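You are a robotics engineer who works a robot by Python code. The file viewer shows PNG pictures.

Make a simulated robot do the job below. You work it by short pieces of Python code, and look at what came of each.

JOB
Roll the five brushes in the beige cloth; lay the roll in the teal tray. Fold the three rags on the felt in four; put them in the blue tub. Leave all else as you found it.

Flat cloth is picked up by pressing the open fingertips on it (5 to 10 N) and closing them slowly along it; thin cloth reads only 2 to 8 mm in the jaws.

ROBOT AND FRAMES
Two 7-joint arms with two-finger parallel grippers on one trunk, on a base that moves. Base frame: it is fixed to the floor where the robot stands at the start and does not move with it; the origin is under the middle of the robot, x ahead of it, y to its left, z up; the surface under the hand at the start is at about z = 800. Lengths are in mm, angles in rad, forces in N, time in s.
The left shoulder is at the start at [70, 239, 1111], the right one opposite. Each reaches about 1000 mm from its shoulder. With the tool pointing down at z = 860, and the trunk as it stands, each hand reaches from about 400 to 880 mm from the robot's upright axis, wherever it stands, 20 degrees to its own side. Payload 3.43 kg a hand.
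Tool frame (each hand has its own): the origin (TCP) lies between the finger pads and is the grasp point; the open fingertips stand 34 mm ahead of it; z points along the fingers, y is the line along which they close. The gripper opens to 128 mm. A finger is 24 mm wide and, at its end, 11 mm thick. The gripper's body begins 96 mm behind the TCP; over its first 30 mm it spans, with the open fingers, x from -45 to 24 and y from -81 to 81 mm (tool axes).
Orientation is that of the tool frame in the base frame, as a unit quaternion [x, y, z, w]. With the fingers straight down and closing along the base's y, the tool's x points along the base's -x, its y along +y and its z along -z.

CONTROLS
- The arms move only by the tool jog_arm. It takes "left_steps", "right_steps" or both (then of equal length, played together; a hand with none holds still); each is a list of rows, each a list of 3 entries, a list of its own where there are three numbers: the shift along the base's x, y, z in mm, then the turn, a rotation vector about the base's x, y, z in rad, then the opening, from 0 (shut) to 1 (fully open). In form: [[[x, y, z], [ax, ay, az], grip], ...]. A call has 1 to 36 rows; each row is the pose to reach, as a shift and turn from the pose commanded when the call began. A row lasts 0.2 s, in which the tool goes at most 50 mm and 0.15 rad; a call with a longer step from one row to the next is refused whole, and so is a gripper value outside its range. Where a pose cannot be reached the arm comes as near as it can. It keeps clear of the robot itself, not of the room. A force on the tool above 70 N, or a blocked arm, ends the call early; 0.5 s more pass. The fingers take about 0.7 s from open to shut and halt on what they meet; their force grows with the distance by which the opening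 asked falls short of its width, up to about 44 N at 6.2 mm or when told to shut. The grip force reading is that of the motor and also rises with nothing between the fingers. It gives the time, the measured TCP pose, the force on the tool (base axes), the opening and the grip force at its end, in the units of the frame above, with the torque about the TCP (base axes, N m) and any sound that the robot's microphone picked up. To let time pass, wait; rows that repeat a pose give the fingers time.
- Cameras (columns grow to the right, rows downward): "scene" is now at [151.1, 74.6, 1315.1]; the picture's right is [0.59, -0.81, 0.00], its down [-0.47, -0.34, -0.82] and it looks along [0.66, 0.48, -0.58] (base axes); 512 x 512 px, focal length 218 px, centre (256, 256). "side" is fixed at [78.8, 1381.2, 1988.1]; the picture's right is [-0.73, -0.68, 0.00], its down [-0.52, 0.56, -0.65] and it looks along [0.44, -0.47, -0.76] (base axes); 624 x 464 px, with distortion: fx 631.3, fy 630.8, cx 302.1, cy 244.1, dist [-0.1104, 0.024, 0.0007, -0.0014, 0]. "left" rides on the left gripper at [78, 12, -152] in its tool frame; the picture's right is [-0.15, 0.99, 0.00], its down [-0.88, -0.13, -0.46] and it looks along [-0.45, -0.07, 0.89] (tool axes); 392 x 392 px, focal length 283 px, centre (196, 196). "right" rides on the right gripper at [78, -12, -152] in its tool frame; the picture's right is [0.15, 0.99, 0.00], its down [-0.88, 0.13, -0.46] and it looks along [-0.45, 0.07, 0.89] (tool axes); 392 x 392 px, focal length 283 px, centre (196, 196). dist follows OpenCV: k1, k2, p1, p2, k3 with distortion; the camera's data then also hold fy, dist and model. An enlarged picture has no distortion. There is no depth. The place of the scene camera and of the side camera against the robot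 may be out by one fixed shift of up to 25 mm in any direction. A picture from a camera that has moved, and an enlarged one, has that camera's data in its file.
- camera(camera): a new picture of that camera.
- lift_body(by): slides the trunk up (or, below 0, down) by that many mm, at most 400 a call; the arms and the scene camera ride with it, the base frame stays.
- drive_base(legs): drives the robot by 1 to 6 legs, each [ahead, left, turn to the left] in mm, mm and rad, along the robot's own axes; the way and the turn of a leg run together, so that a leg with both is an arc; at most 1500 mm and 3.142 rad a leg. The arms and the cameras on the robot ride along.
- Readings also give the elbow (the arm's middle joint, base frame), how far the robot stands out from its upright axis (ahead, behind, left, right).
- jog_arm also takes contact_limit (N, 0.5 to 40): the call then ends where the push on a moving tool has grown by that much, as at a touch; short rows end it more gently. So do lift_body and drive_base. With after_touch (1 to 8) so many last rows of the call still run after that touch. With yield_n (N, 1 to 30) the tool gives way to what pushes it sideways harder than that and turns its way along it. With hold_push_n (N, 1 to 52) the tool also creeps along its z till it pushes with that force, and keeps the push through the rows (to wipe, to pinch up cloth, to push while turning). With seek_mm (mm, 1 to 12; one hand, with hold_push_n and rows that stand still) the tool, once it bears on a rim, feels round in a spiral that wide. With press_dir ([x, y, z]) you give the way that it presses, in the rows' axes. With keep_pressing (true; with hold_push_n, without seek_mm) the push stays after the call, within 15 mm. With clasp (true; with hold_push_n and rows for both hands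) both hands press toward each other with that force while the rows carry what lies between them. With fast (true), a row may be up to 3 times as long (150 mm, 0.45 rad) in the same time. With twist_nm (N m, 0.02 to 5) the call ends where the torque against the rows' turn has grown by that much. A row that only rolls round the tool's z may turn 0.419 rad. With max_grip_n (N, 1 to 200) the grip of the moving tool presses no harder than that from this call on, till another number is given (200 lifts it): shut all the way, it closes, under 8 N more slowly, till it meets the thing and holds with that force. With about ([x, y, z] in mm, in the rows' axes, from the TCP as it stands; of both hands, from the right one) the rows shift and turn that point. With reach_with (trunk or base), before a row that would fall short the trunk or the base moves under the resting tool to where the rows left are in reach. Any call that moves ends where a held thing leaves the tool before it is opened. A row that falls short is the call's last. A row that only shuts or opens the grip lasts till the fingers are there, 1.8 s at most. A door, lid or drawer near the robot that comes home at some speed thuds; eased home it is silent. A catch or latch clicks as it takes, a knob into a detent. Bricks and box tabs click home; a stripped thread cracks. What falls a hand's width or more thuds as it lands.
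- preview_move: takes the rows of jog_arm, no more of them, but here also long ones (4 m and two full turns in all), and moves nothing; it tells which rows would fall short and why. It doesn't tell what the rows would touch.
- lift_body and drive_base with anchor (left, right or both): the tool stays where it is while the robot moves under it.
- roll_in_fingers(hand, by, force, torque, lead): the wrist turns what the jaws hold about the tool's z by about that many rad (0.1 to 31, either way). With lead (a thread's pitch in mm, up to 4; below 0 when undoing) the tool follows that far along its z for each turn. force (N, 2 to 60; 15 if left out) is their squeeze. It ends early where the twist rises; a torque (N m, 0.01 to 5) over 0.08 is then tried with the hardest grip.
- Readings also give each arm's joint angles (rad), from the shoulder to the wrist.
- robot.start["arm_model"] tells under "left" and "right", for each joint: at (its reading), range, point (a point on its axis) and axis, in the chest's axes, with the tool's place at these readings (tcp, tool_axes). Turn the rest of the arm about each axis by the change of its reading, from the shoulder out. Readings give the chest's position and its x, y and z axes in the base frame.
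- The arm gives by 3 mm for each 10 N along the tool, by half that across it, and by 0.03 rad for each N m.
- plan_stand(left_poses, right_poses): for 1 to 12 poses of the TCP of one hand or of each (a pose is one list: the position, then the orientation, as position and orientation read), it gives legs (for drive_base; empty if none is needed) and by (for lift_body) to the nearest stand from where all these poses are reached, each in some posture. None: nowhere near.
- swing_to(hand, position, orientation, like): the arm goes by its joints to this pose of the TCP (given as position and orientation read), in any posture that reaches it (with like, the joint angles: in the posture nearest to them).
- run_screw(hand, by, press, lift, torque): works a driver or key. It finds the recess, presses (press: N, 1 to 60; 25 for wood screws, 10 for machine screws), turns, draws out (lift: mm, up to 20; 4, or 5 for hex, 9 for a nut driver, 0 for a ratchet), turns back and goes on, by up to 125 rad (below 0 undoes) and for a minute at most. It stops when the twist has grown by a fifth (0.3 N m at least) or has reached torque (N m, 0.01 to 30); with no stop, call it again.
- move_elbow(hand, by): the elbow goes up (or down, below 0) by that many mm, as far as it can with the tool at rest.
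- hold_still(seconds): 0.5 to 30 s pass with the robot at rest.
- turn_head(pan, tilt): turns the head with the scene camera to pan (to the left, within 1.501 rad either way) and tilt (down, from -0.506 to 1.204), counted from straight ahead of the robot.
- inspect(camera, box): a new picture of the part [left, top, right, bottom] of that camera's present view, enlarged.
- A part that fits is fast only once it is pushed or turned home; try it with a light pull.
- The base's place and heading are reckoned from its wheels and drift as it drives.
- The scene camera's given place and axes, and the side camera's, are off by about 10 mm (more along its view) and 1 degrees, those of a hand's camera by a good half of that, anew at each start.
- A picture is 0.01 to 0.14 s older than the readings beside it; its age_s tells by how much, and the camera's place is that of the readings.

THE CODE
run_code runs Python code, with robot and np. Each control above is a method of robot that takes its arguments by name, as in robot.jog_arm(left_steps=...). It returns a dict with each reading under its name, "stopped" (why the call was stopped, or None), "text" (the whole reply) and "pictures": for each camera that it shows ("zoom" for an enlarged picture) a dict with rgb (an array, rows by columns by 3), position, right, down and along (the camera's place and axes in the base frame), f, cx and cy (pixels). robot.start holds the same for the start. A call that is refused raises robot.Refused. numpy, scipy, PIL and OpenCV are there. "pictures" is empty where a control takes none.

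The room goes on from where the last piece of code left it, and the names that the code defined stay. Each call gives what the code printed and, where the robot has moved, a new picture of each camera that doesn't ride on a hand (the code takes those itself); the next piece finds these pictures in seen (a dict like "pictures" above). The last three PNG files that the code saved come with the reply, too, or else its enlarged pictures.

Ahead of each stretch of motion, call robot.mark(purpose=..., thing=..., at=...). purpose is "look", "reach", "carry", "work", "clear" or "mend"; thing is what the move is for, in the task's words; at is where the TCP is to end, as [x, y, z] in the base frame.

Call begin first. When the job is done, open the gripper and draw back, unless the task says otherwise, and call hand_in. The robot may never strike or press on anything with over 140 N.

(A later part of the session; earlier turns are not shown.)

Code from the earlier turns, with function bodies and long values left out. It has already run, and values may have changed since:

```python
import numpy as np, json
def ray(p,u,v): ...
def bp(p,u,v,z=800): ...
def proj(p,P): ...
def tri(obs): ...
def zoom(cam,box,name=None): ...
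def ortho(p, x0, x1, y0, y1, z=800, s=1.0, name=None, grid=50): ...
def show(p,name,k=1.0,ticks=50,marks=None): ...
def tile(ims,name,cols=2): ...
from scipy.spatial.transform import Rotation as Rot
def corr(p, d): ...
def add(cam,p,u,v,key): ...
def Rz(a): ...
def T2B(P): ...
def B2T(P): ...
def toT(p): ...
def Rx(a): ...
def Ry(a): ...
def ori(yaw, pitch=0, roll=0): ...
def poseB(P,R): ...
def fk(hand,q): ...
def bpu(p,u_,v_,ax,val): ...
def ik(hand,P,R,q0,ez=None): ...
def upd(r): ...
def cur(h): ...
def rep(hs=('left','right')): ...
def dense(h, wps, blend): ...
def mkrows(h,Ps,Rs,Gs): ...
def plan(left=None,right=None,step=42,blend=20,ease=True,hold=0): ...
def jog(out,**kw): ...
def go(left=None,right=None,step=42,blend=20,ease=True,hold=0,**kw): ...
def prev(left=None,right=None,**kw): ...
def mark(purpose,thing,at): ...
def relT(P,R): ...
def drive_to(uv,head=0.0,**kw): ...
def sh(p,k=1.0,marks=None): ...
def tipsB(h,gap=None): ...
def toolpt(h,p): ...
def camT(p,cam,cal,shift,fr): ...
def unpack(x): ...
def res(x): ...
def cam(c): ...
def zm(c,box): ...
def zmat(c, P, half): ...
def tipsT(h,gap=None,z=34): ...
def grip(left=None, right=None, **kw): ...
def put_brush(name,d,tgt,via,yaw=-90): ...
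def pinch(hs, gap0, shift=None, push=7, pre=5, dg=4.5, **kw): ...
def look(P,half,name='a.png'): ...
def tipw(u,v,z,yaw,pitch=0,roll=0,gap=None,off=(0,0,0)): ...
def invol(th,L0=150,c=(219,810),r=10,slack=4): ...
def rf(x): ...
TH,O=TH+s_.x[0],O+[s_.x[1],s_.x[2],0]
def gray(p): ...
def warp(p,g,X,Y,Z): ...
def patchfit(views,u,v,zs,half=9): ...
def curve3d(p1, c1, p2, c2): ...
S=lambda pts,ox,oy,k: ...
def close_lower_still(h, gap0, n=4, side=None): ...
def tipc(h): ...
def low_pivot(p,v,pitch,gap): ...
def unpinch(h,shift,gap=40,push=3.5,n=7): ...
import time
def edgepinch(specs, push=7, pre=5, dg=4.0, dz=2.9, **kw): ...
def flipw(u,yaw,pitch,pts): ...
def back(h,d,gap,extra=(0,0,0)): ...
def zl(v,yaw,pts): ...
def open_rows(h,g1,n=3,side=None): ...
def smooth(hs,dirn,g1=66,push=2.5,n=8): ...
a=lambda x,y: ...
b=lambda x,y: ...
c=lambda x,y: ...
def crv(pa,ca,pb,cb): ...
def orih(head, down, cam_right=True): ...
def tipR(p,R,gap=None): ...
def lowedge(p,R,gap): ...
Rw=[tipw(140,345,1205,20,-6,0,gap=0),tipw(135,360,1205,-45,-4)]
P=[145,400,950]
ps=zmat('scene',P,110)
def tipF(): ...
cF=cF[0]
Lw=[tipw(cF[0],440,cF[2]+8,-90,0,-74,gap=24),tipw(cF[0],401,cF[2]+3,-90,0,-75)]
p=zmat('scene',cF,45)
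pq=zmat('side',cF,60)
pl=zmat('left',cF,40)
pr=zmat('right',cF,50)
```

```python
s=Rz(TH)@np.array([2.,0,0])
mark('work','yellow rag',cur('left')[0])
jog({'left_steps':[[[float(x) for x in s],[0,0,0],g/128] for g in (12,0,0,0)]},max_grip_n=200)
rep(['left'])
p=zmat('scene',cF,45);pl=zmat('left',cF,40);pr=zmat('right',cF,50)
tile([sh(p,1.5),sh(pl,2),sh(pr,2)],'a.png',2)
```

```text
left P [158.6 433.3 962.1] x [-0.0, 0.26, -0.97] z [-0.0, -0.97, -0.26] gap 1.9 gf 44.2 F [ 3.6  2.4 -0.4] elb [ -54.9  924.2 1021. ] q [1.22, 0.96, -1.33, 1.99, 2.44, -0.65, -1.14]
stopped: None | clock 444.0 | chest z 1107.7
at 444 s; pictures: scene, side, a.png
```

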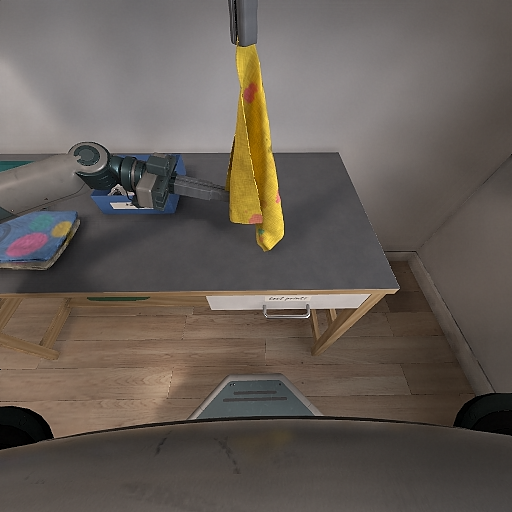

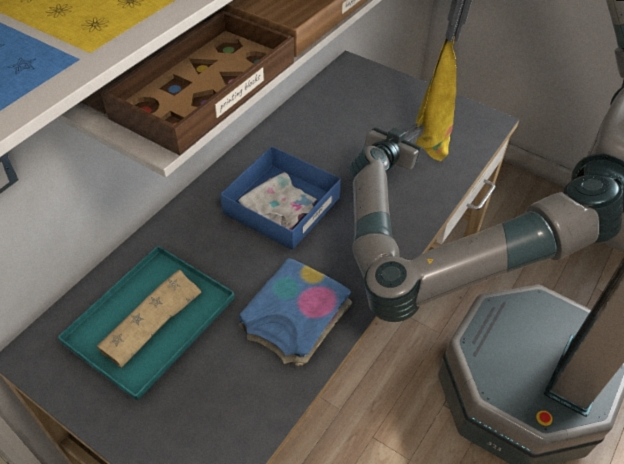

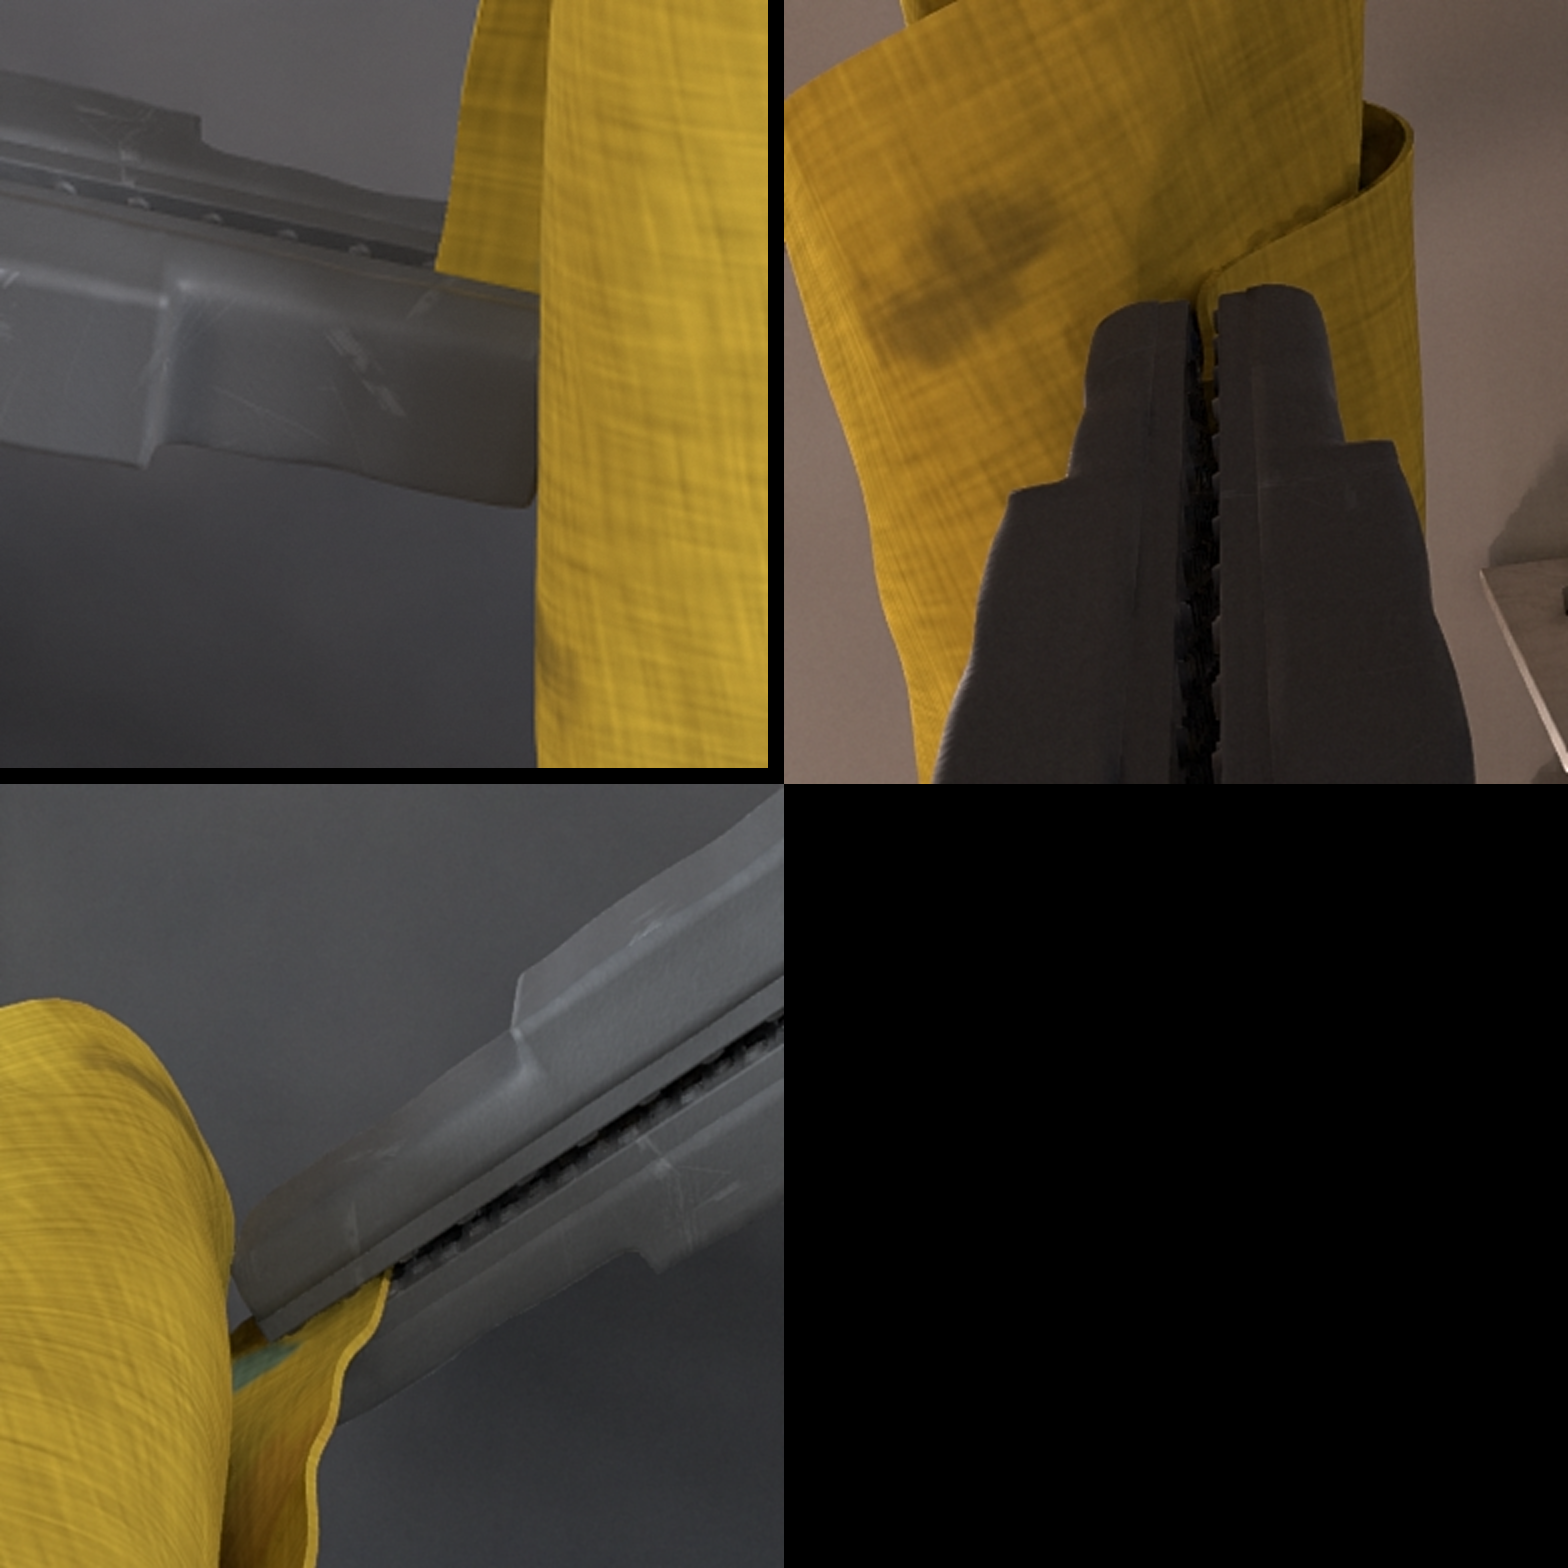

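```python
Lw=[];Rw=[]
for f in (.25,.5,.75,1):
    th=np.radians(9+81*f);cc=np.array([146,380,1079.])*(1-f)+np.array([85,333,1095.])*f;r=121
    d=np.array([10*(1-f),r*np.sin(th),-r*np.cos(th)])
    Lw.append(tipw(*(cc+d),-90,0,-75*(1-f),gap=0));Rw.append(tipw(*(cc-d),-45+135*f,-4*(1-f),0,gap=0))
o=plan(Lw,Rw,step=40,blend=20)
print(len(o['left_steps']),robot.preview_move(**o)['text'])
D=[]
for a_,b_ in zip(o['left_steps'],o['right_steps']):
    pp=[]
    for h,row in(('left',a_),('right',b_)):
        P_,R_=cur(h);R2=Rot.from_rotvec(Rz(TH).T@np.array(row[1])).as_matrix()@R_;pp.append(P_+Rz(TH).T@np.array(row[0])+34*R2[:,2])
    D.append(np.linalg.norm(pp[0]-pp[1]))
print(np.round(D))
```

```text
21 every row is in reach
[253. 249. 245. 243. 242. 241. 239. 239. 239. 241. 241. 239. 238. 239. 241. 241. 239. 238. 239. 241. 242.]
at 446 s; pictures: scene, side
```

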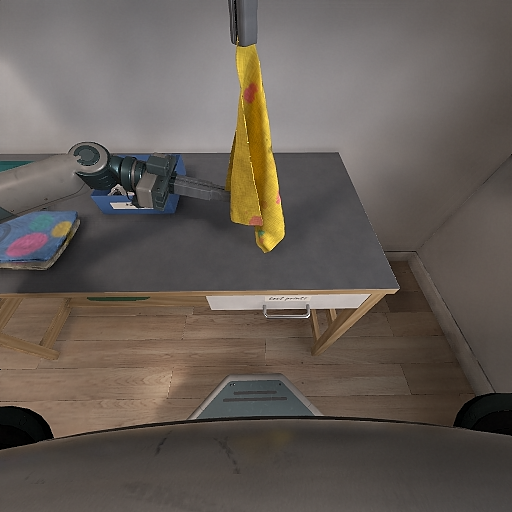

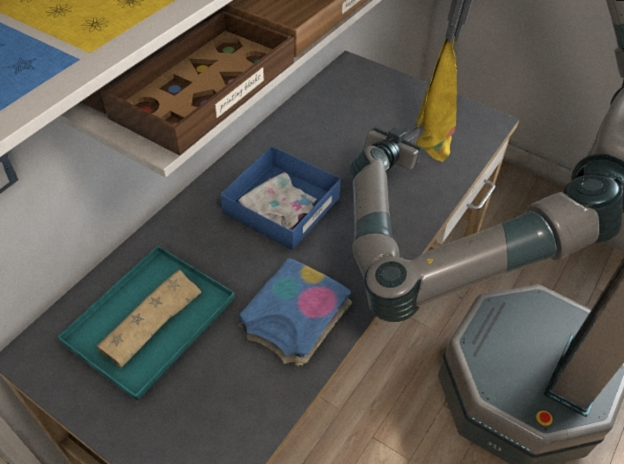

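```python
mark('work','yellow rag',Lw[-1][0])
jog(o,max_grip_n=200)
rep()
P=[85,333,960]
ps=zmat('scene',P,230);pl=cam('left');pr=cam('right')
tile([sh(ps,1.5),sh(zmat('side',P,200),1.3),sh(pl,2),sh(pr,2)],'a.png',2)
```

```text
left P [  85.1  453.6 1128.4] x [0.0, 1.0, 0.0] z [0.0, 0.0, -1.0] gap 1.9 gf 44.2 F [1.6 0.3 0. ] elb [  -2.2  780.9 1341. ] q [2.22, 0.53, -1.66, 1.96, 2.18, -1.59, -0.17]
right P [  85.4  212.4 1128.9] x [-0.01, -1.0, -0.01] z [-0.01, 0.01, -1.0] gap 1.9 gf 21.8 F [0.4 0.5 0.3] elb [   5.6 -112.9 1304. ] q [2.13, 0.63, -1.53, 2.0, 2.14, -1.7, -0.14]
stopped: None | clock 451.8 | chest z 1108.6
at 452 s; pictures: scene, side, a.png
```

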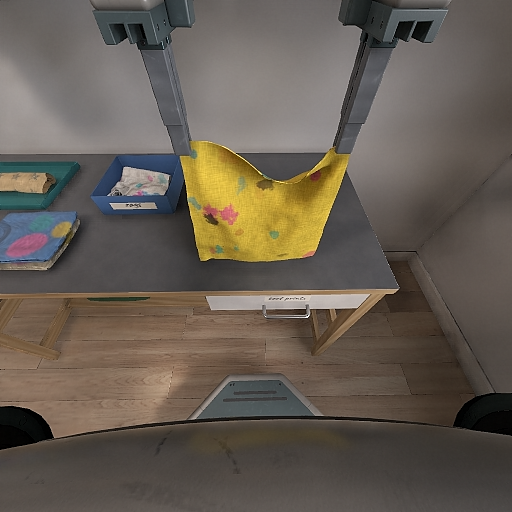

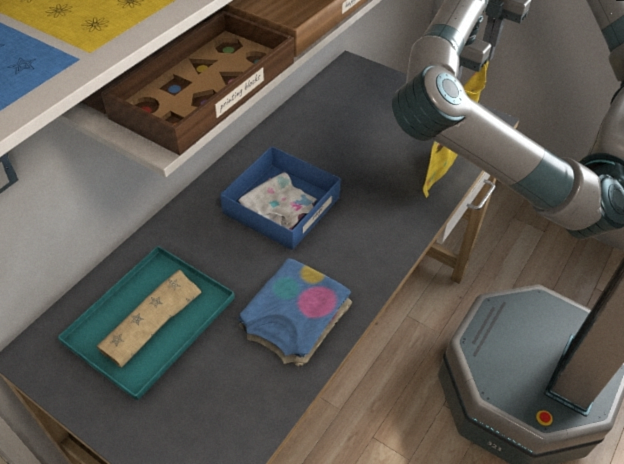

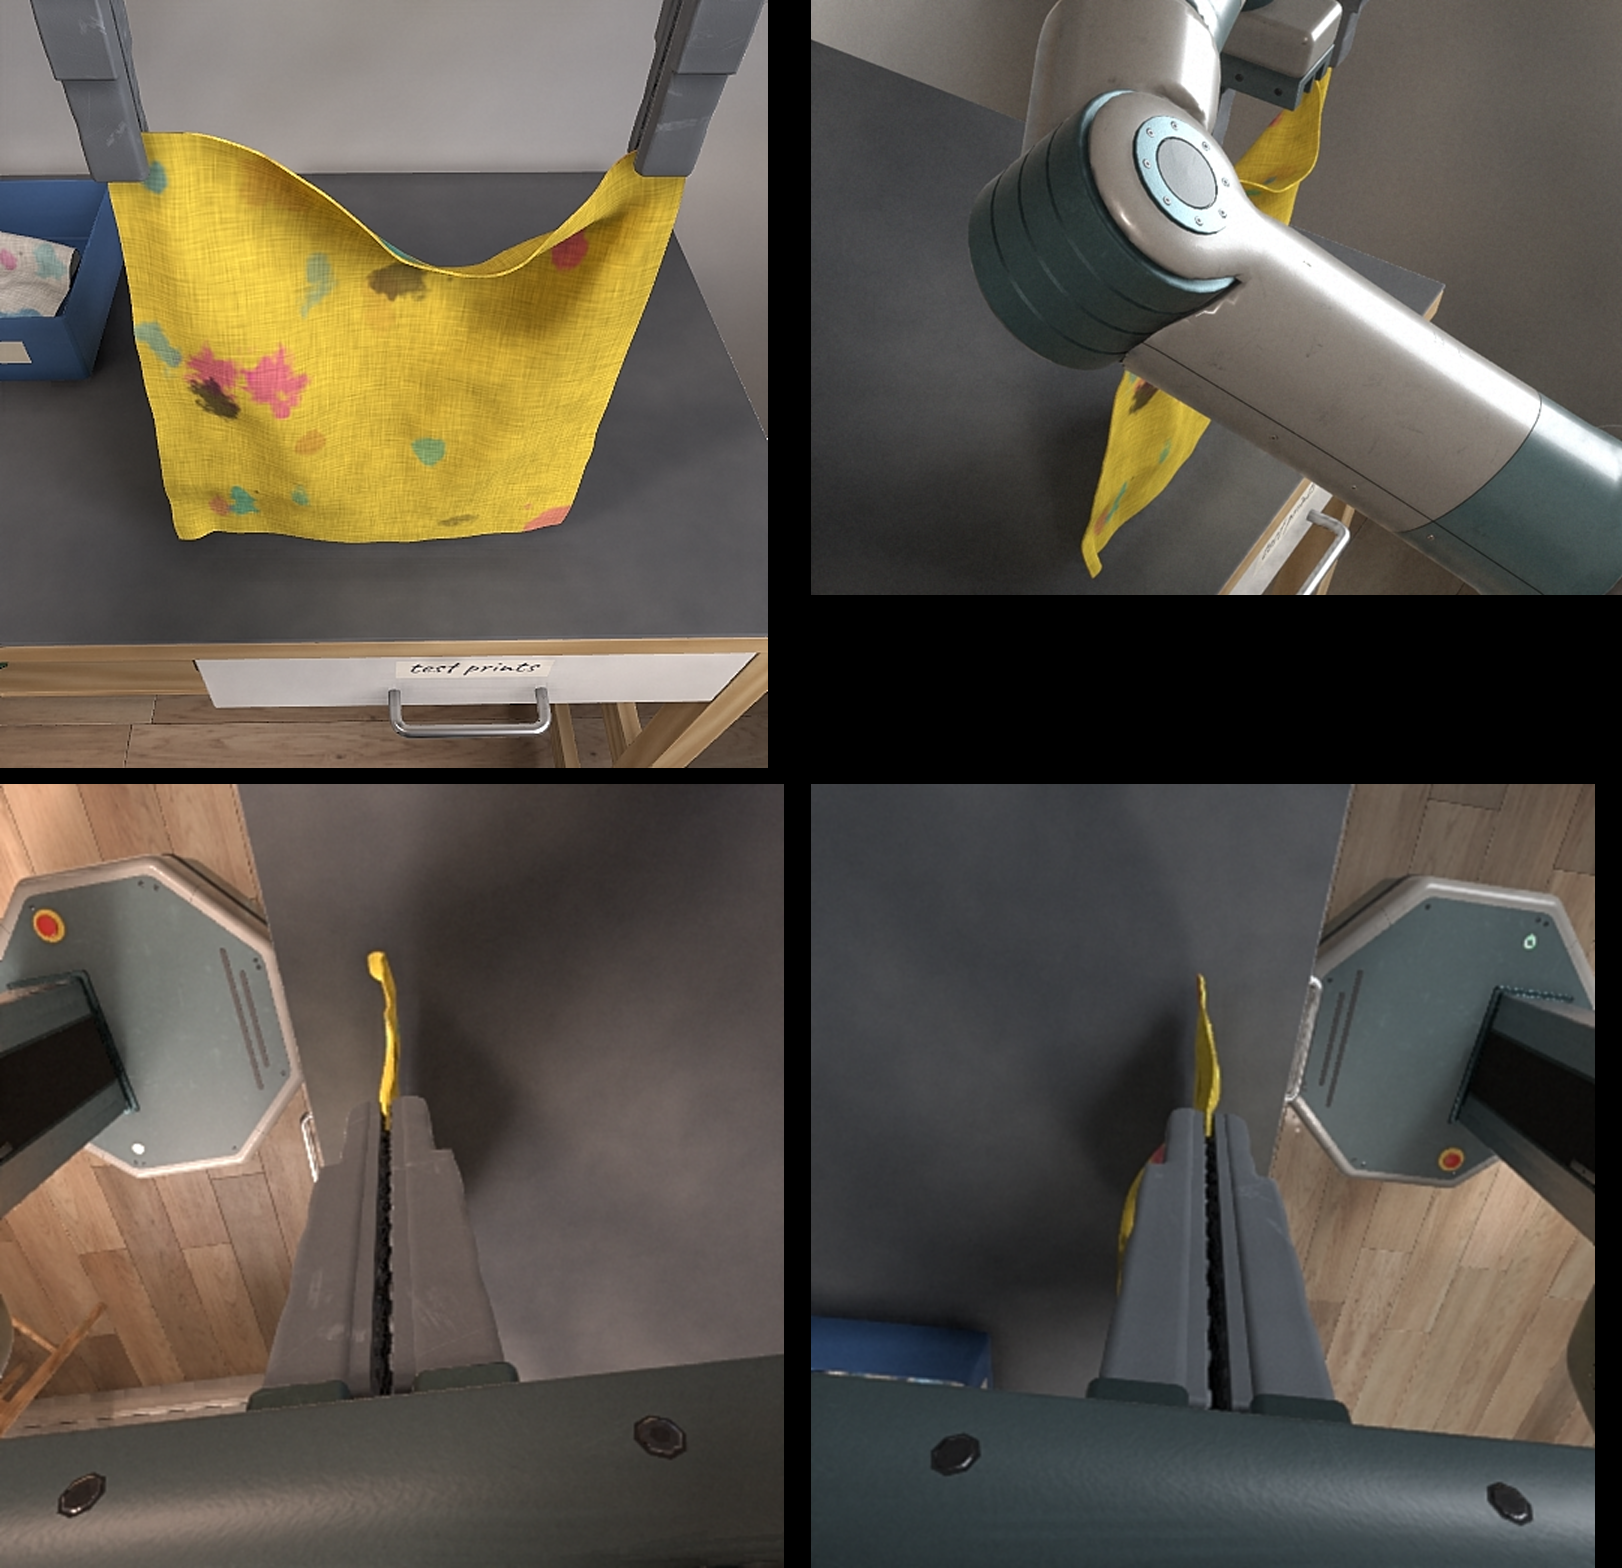

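```python
pq=zmat('side',P,200)
print('L',tri([(pl,372/2,(957-784)/2),(ps,180/1.5,540/1.5),(pq,(1093-811)/1.3,576/1.3)]))
print('R',tri([(pr,(1200-811)/2,(975-784)/2),(ps,563/1.5,523/1.5)]))
print(tipc('left'),tipc('right'))
pts=[(142,132),(190,133),(240,147),(300,177),(350,215),(400,255),(440,273),(480,277),(520,268),(555,235),(600,188),(636,153)]
Q=np.array([bpu(ps,x/1.5,y/1.5,0,85) for x,y in pts]);print(np.round(Q[:,1:]).tolist(),np.linalg.norm(np.diff(Q,axis=0),axis=1).sum(),np.linalg.norm(Q[0]-Q[-1]))
print(bpu(ps,108/1.5,183/1.5,0,85),bpu(ps,684/1.5,178/1.5,0,85))
```

```text
L (array([ 74.2, 482.3, 819.6]), [np.float64(1.3605332205804035), np.float64(1.729617730091767), np.float64(1.473476622262469)])
R (array([ 86.9, 196.1, 815.6]), [np.float64(0.8705287434052987), np.float64(0.8705287434053725)])
[  85.1  453.6 1094.4] [  85.2  212.6 1094.9]
[[442.0, 1109.0], [421.0, 1109.0], [400.0, 1102.0], [375.0, 1089.0], [352.0, 1070.0], [328.0, 1048.0], [307.0, 1037.0], [286.0, 1034.0], [266.0, 1040.0], [252.0, 1058.0], [236.0, 1082.0], [224.0, 1099.0]] 271.2947200301925 218.28852926888794
[  85.   462.9 1086.3] [  85.   198.1 1086.8]
at 453 s; pictures: 1132_zoom.png
```

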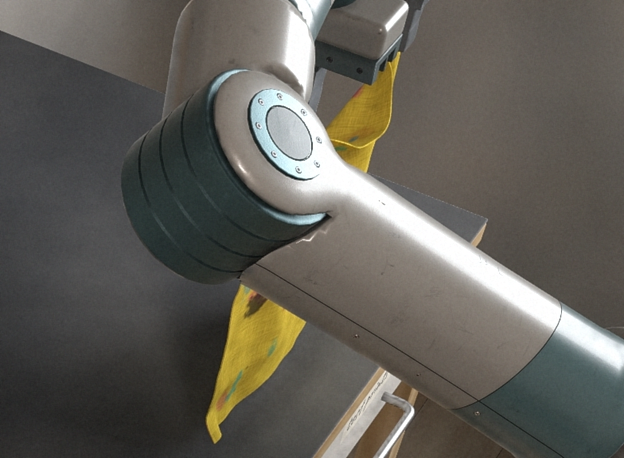

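```python
Lw=[tipw(35,466,1094,-90,0,0,gap=0)]
Rw=[tipw(35,200,1096,90,0,12,gap=0)]
mark('work','yellow rag',Lw[-1][0])
go(left=Lw,right=Rw,step=16)
rep()
P=[40,333,950]
ps=zmat('scene',P,235);pl=cam('left');pr=cam('right')
tile([sh(ps,1.5),sh(pl,1),sh(pr,1)],'a.png',3)
```

```text
left P [  35.   465.7 1127.5] x [0.0, 1.0, -0.0] z [0.0, -0.0, -1.0] gap 1.9 gf 43.8 F [1.2 0.  0. ] elb [ -22.3  800.4 1348. ] q [2.27, 0.58, -1.64, 2.1, 2.23, -1.56, -0.08]
right P [  34.3  192.7 1128.8] x [0.01, -0.98, -0.2] z [0.0, 0.2, -0.98] gap 1.9 gf 22.1 F [0.3 0.5 0.1] elb [ -35.1 -176.2 1279. ] q [2.13, 0.81, -1.45, 2.17, 2.21, -1.56, -0.12]
stopped: None | clock 454.8 | chest z 1107.6
at 455 s; pictures: scene, side
```

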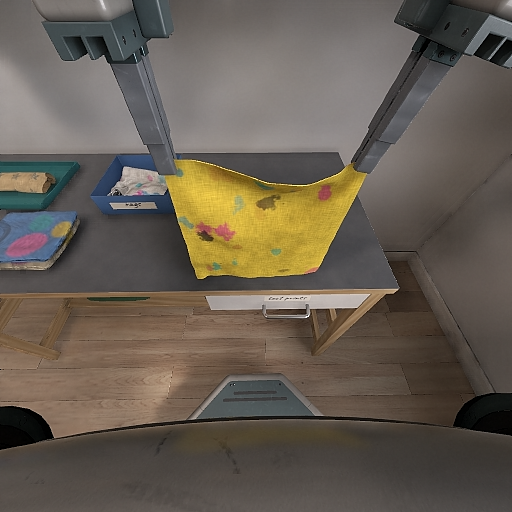

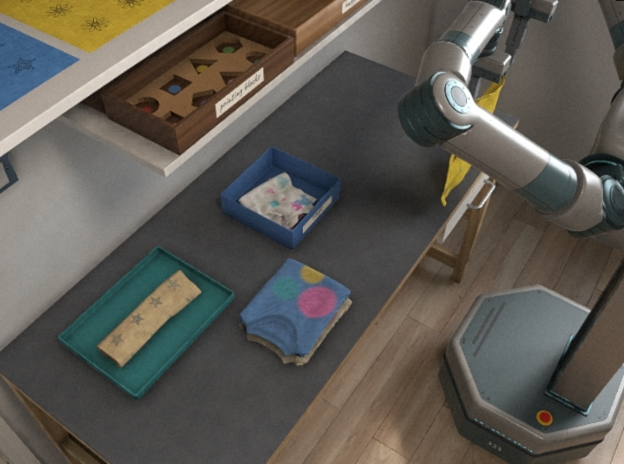

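```python
def zl2(v,yaw,roll,pts): return [tipw(u,v,z,yaw,p,roll,gap=0) for u,z,p in pts]
pts=[(66,1077,-3),(114,1053,-7),(175,1022,-12),(250,955,-18),(302,893,-18)]
Rw=zl2(196,90,12,[(u,z+2,p) for u,z,p in pts]);Lw=zl2(470,-90,0,pts)
prev(left=Lw,right=Rw,step=24)
mark('work','yellow rag',Lw[-1][0])
go(left=Lw,right=Rw,step=24)
rep()
P=[170,333,810]
ps=zmat('scene',P,220);pl=cam('left');pr=cam('right')
tile([sh(ps,1.5),ortho(ps,10,330,160,500,801,2.3,None,20),sh(pl,2),sh(pr,2)],'a.png',2)
```

```text
15 rows: every row is in reach
left P [290.7 470.  925.4] x [-0.0, 1.0, -0.0] z [0.31, -0.0, -0.95] gap 1.9 gf 44.2 F [ 0.8 -0.3  0.2] elb [  65.6  767.8 1220. ] q [1.88, 0.5, -1.9, 1.78, 1.5, -1.25, -0.27]
right P [291.2 188.9 926.8] x [-0.0, -0.98, -0.21] z [0.31, 0.2, -0.93] gap 1.9 gf 21.9 F [-0.4 -0.2  0.9] elb [  35.7 -146.2 1157. ] q [1.72, 0.72, -1.67, 1.84, 1.48, -1.22, -0.38]
stopped: None | clock 459.3 | chest z 1108.3
at 459 s; pictures: scene, side, a.png
```

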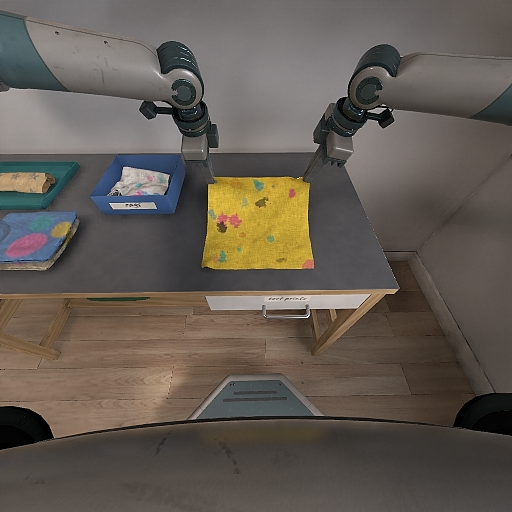

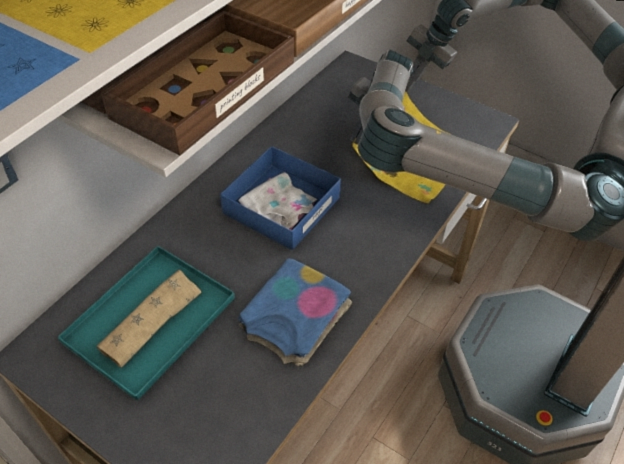

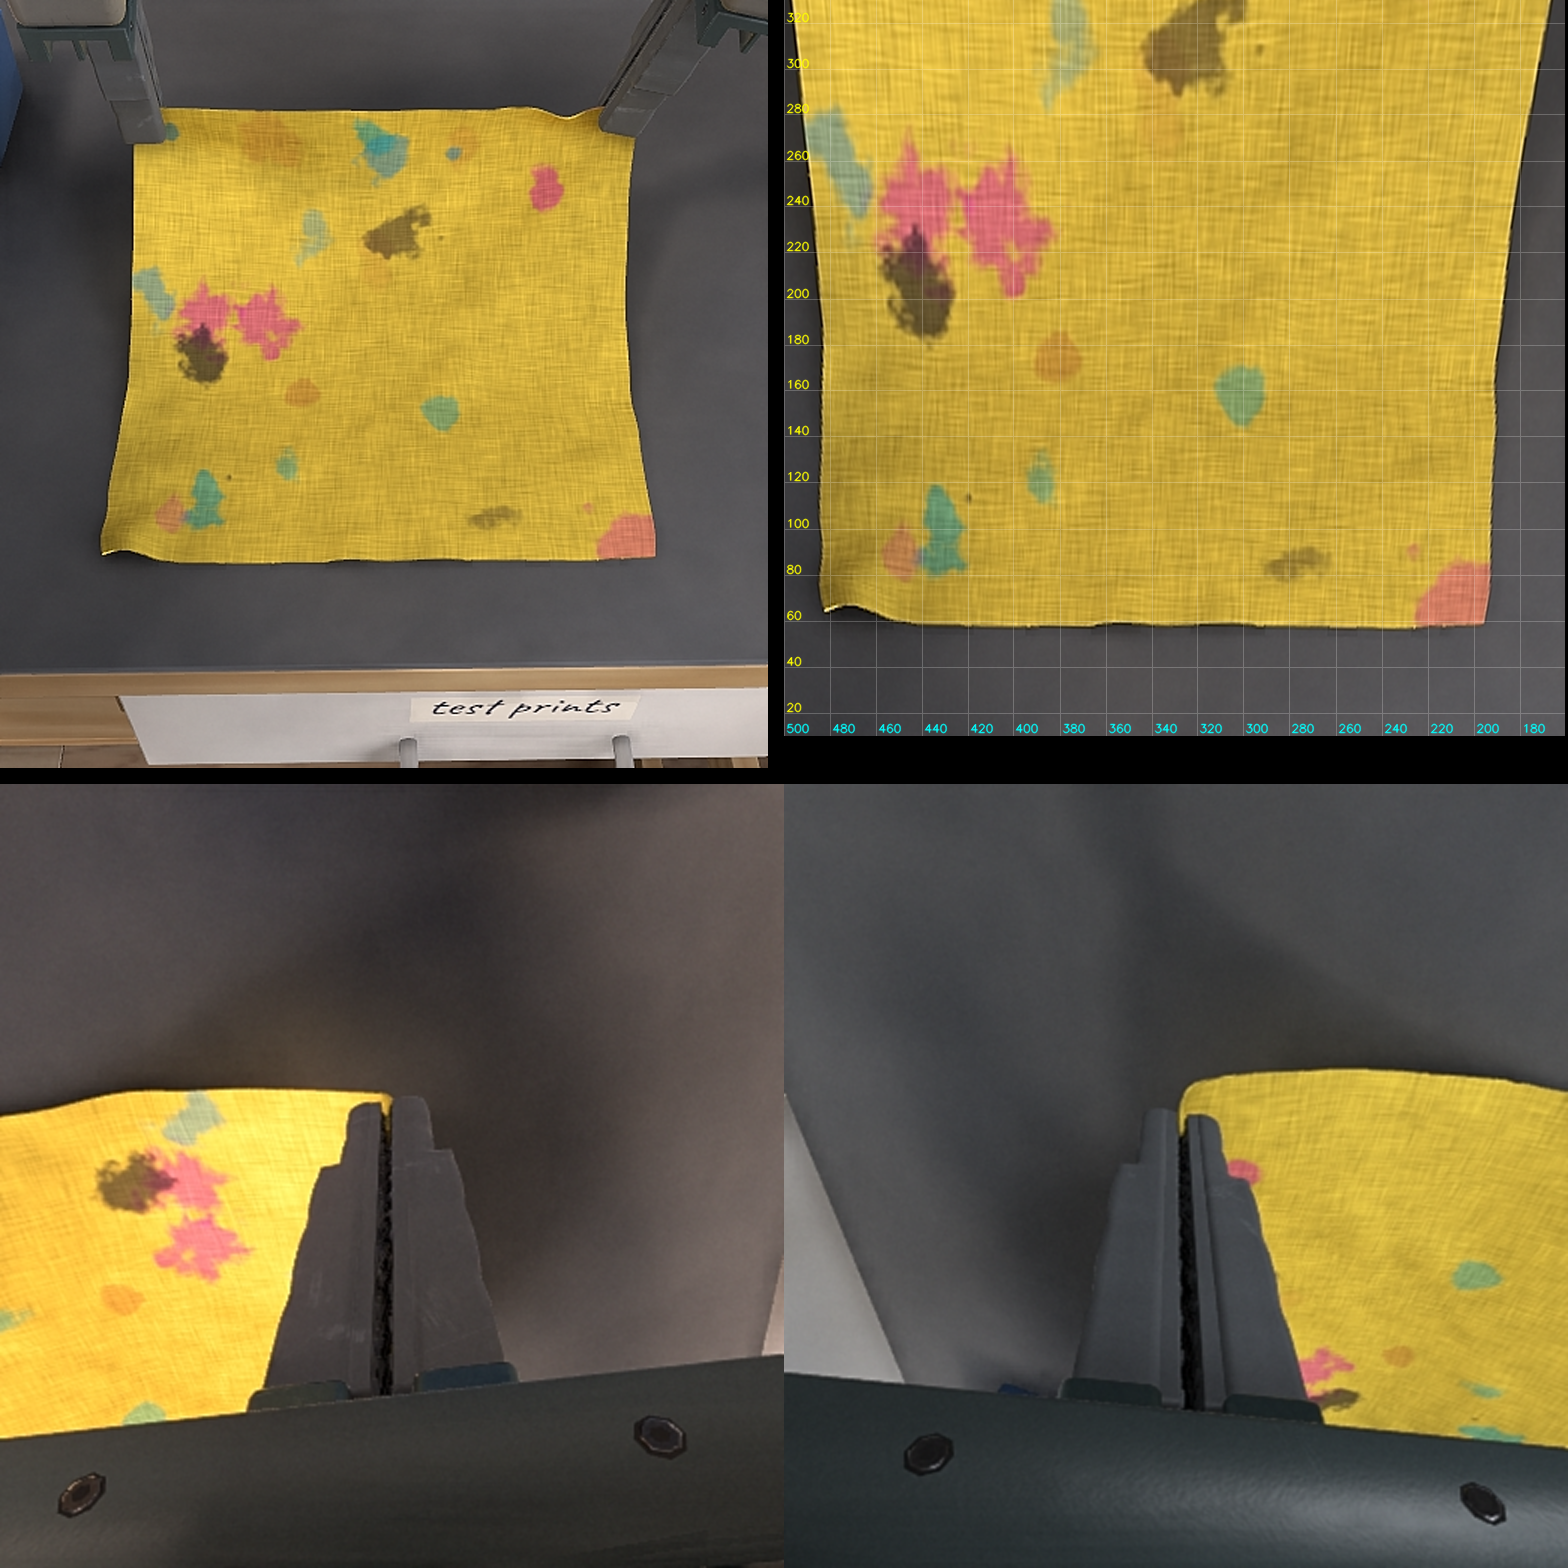

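```python
pts=[(232,915,-14),(160,905,-9),(104,862,-4),(78,826,0),(73,815,0)]
Rw=zl2(199,90,10,pts);Lw=zl2(473,-90,0,pts)
prev(left=Lw,right=Rw,step=22)
mark('work','yellow rag',Lw[-1][0])
go(left=Lw,right=Rw,step=22)
rep()
P=[130,333,810]
ps=zmat('scene',P,190);pl=cam('left');pr=cam('right')
tile([sh(ps,1.5),ortho(ps,10,250,160,500,803,2.3,None,20),ortho(pl,30,230,340,540,803,3.9,None,10),ortho(pr,30,230,130,330,803,3.9,None,10)],'a.png',2)
```

```text
13 rows: every row is in reach
left P [ 72.7 473.5 849.6] x [-0.0, 1.0, -0.0] z [-0.0, -0.0, -1.0] gap 1.9 gf 44.1 F [ 0.5 -0.6  0.1] elb [  58.3  797.4 1188. ] q [1.81, 0.57, -1.93, 2.26, 1.58, -1.26, 0.07]
right P [ 72.9 194.  849.8] x [0.0, -0.98, -0.17] z [0.0, 0.17, -0.98] gap 1.9 gf 22.0 F [0.7 0.1 2.4] elb [  13.3 -178.  1126. ] q [1.64, 0.82, -1.74, 2.31, 1.53, -1.28, -0.07]
stopped: None | clock 462.5 | chest z 1108.0
at 462 s; pictures: scene, side, a.png
```

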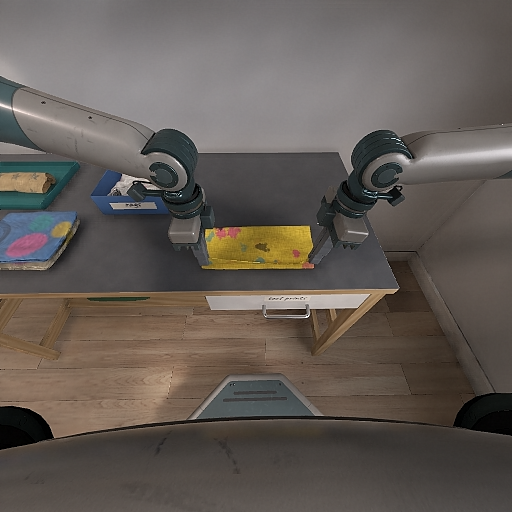

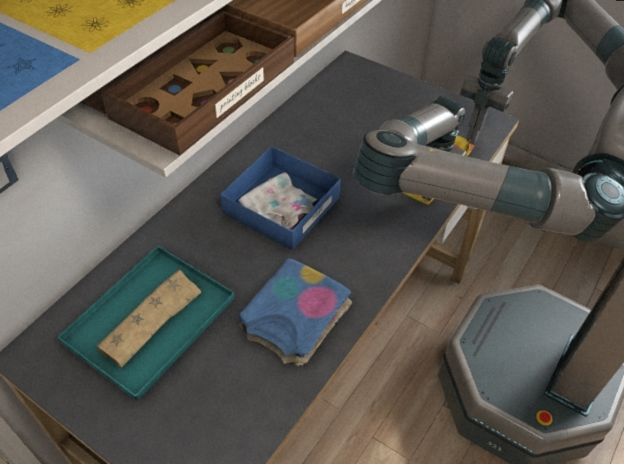

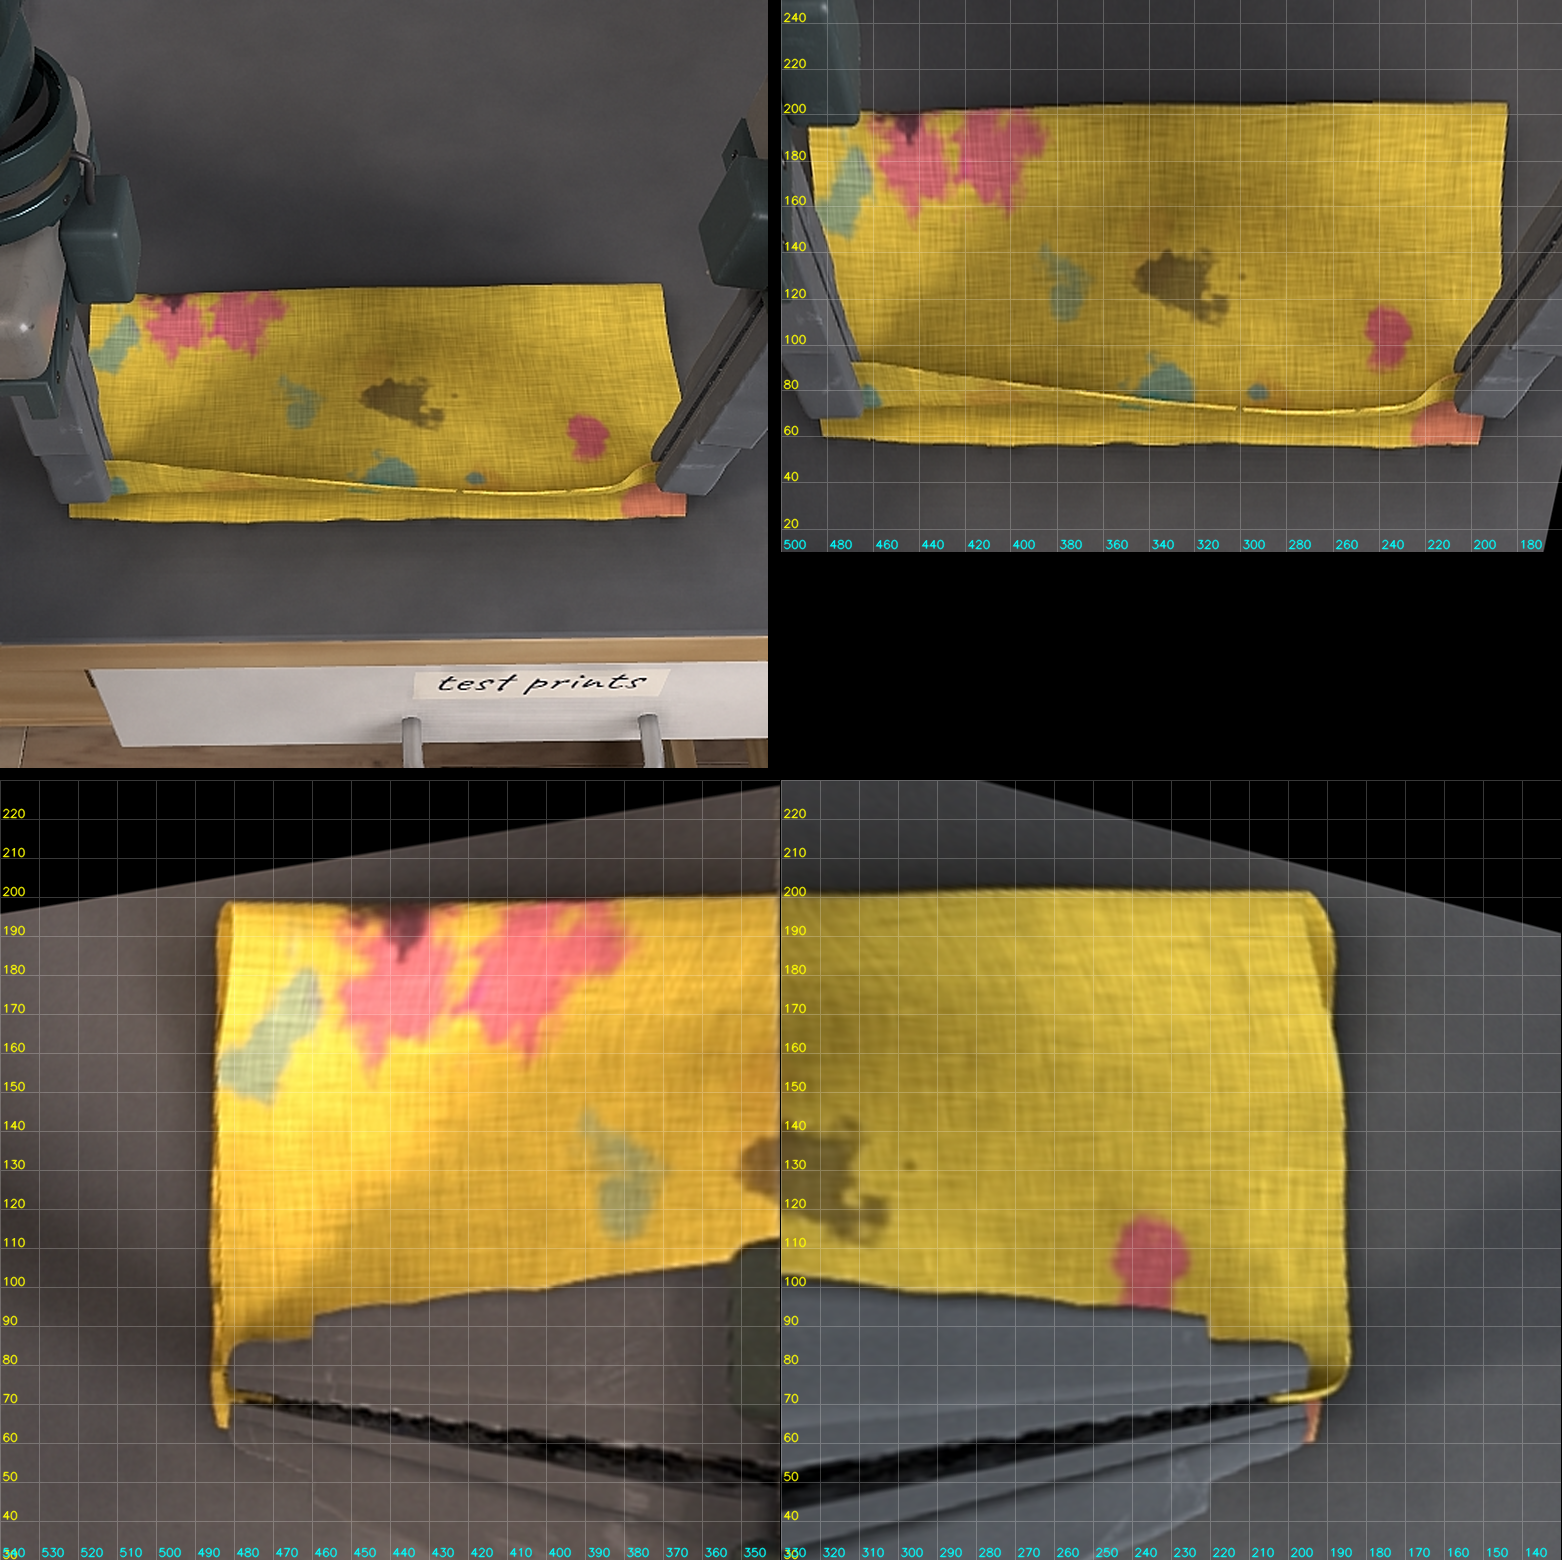

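```python
Rw=[tipw(75,205,812,90,0,10,gap=0)];Lw=[tipw(75,474,811,-90,0,0,gap=0)]
mark('work','yellow rag',Lw[-1][0])
go(left=Lw,right=Rw,step=8)
mark('clear','yellow rag',[62,474,845])
s=Rz(TH)@np.array([-14.,0,0]);rows=[[[float(x) for x in s*i/3],[0,0,0],(2+28*i/3)/128] for i in (1,2,3,3)]
jog({'left_steps':rows,'right_steps':rows})
rep()
ps=zmat('scene',P,190);pl=cam('left');pr=cam('right')
tile([sh(ps,1.5),ortho(ps,10,250,160,500,803,2.3,None,20),ortho(pl,30,230,340,540,803,3.9,None,10),ortho(pr,30,230,130,330,803,3.9,None,10)],'a.png',2)
```

```text
left P [ 62.  474.  844.7] x [0.0, 1.0, 0.0] z [-0.0, 0.0, -1.0] gap 30.0 gf 0.0 F [0.9 0.3 0.5] elb [  59.1  796.2 1185. ] q [1.8, 0.57, -1.94, 2.28, 1.57, -1.26, 0.1]
right P [ 61.7 198.1 844.2] x [-0.0, -0.98, -0.18] z [-0.0, 0.18, -0.98] gap 30.0 gf 0.1 F [0.8 0.1 0.6] elb [  15.7 -175.4 1126. ] q [1.64, 0.81, -1.76, 2.34, 1.51, -1.26, -0.03]
stopped: None | clock 464.5 | chest z 1108.4
at 464 s; pictures: scene, side, a.png
```

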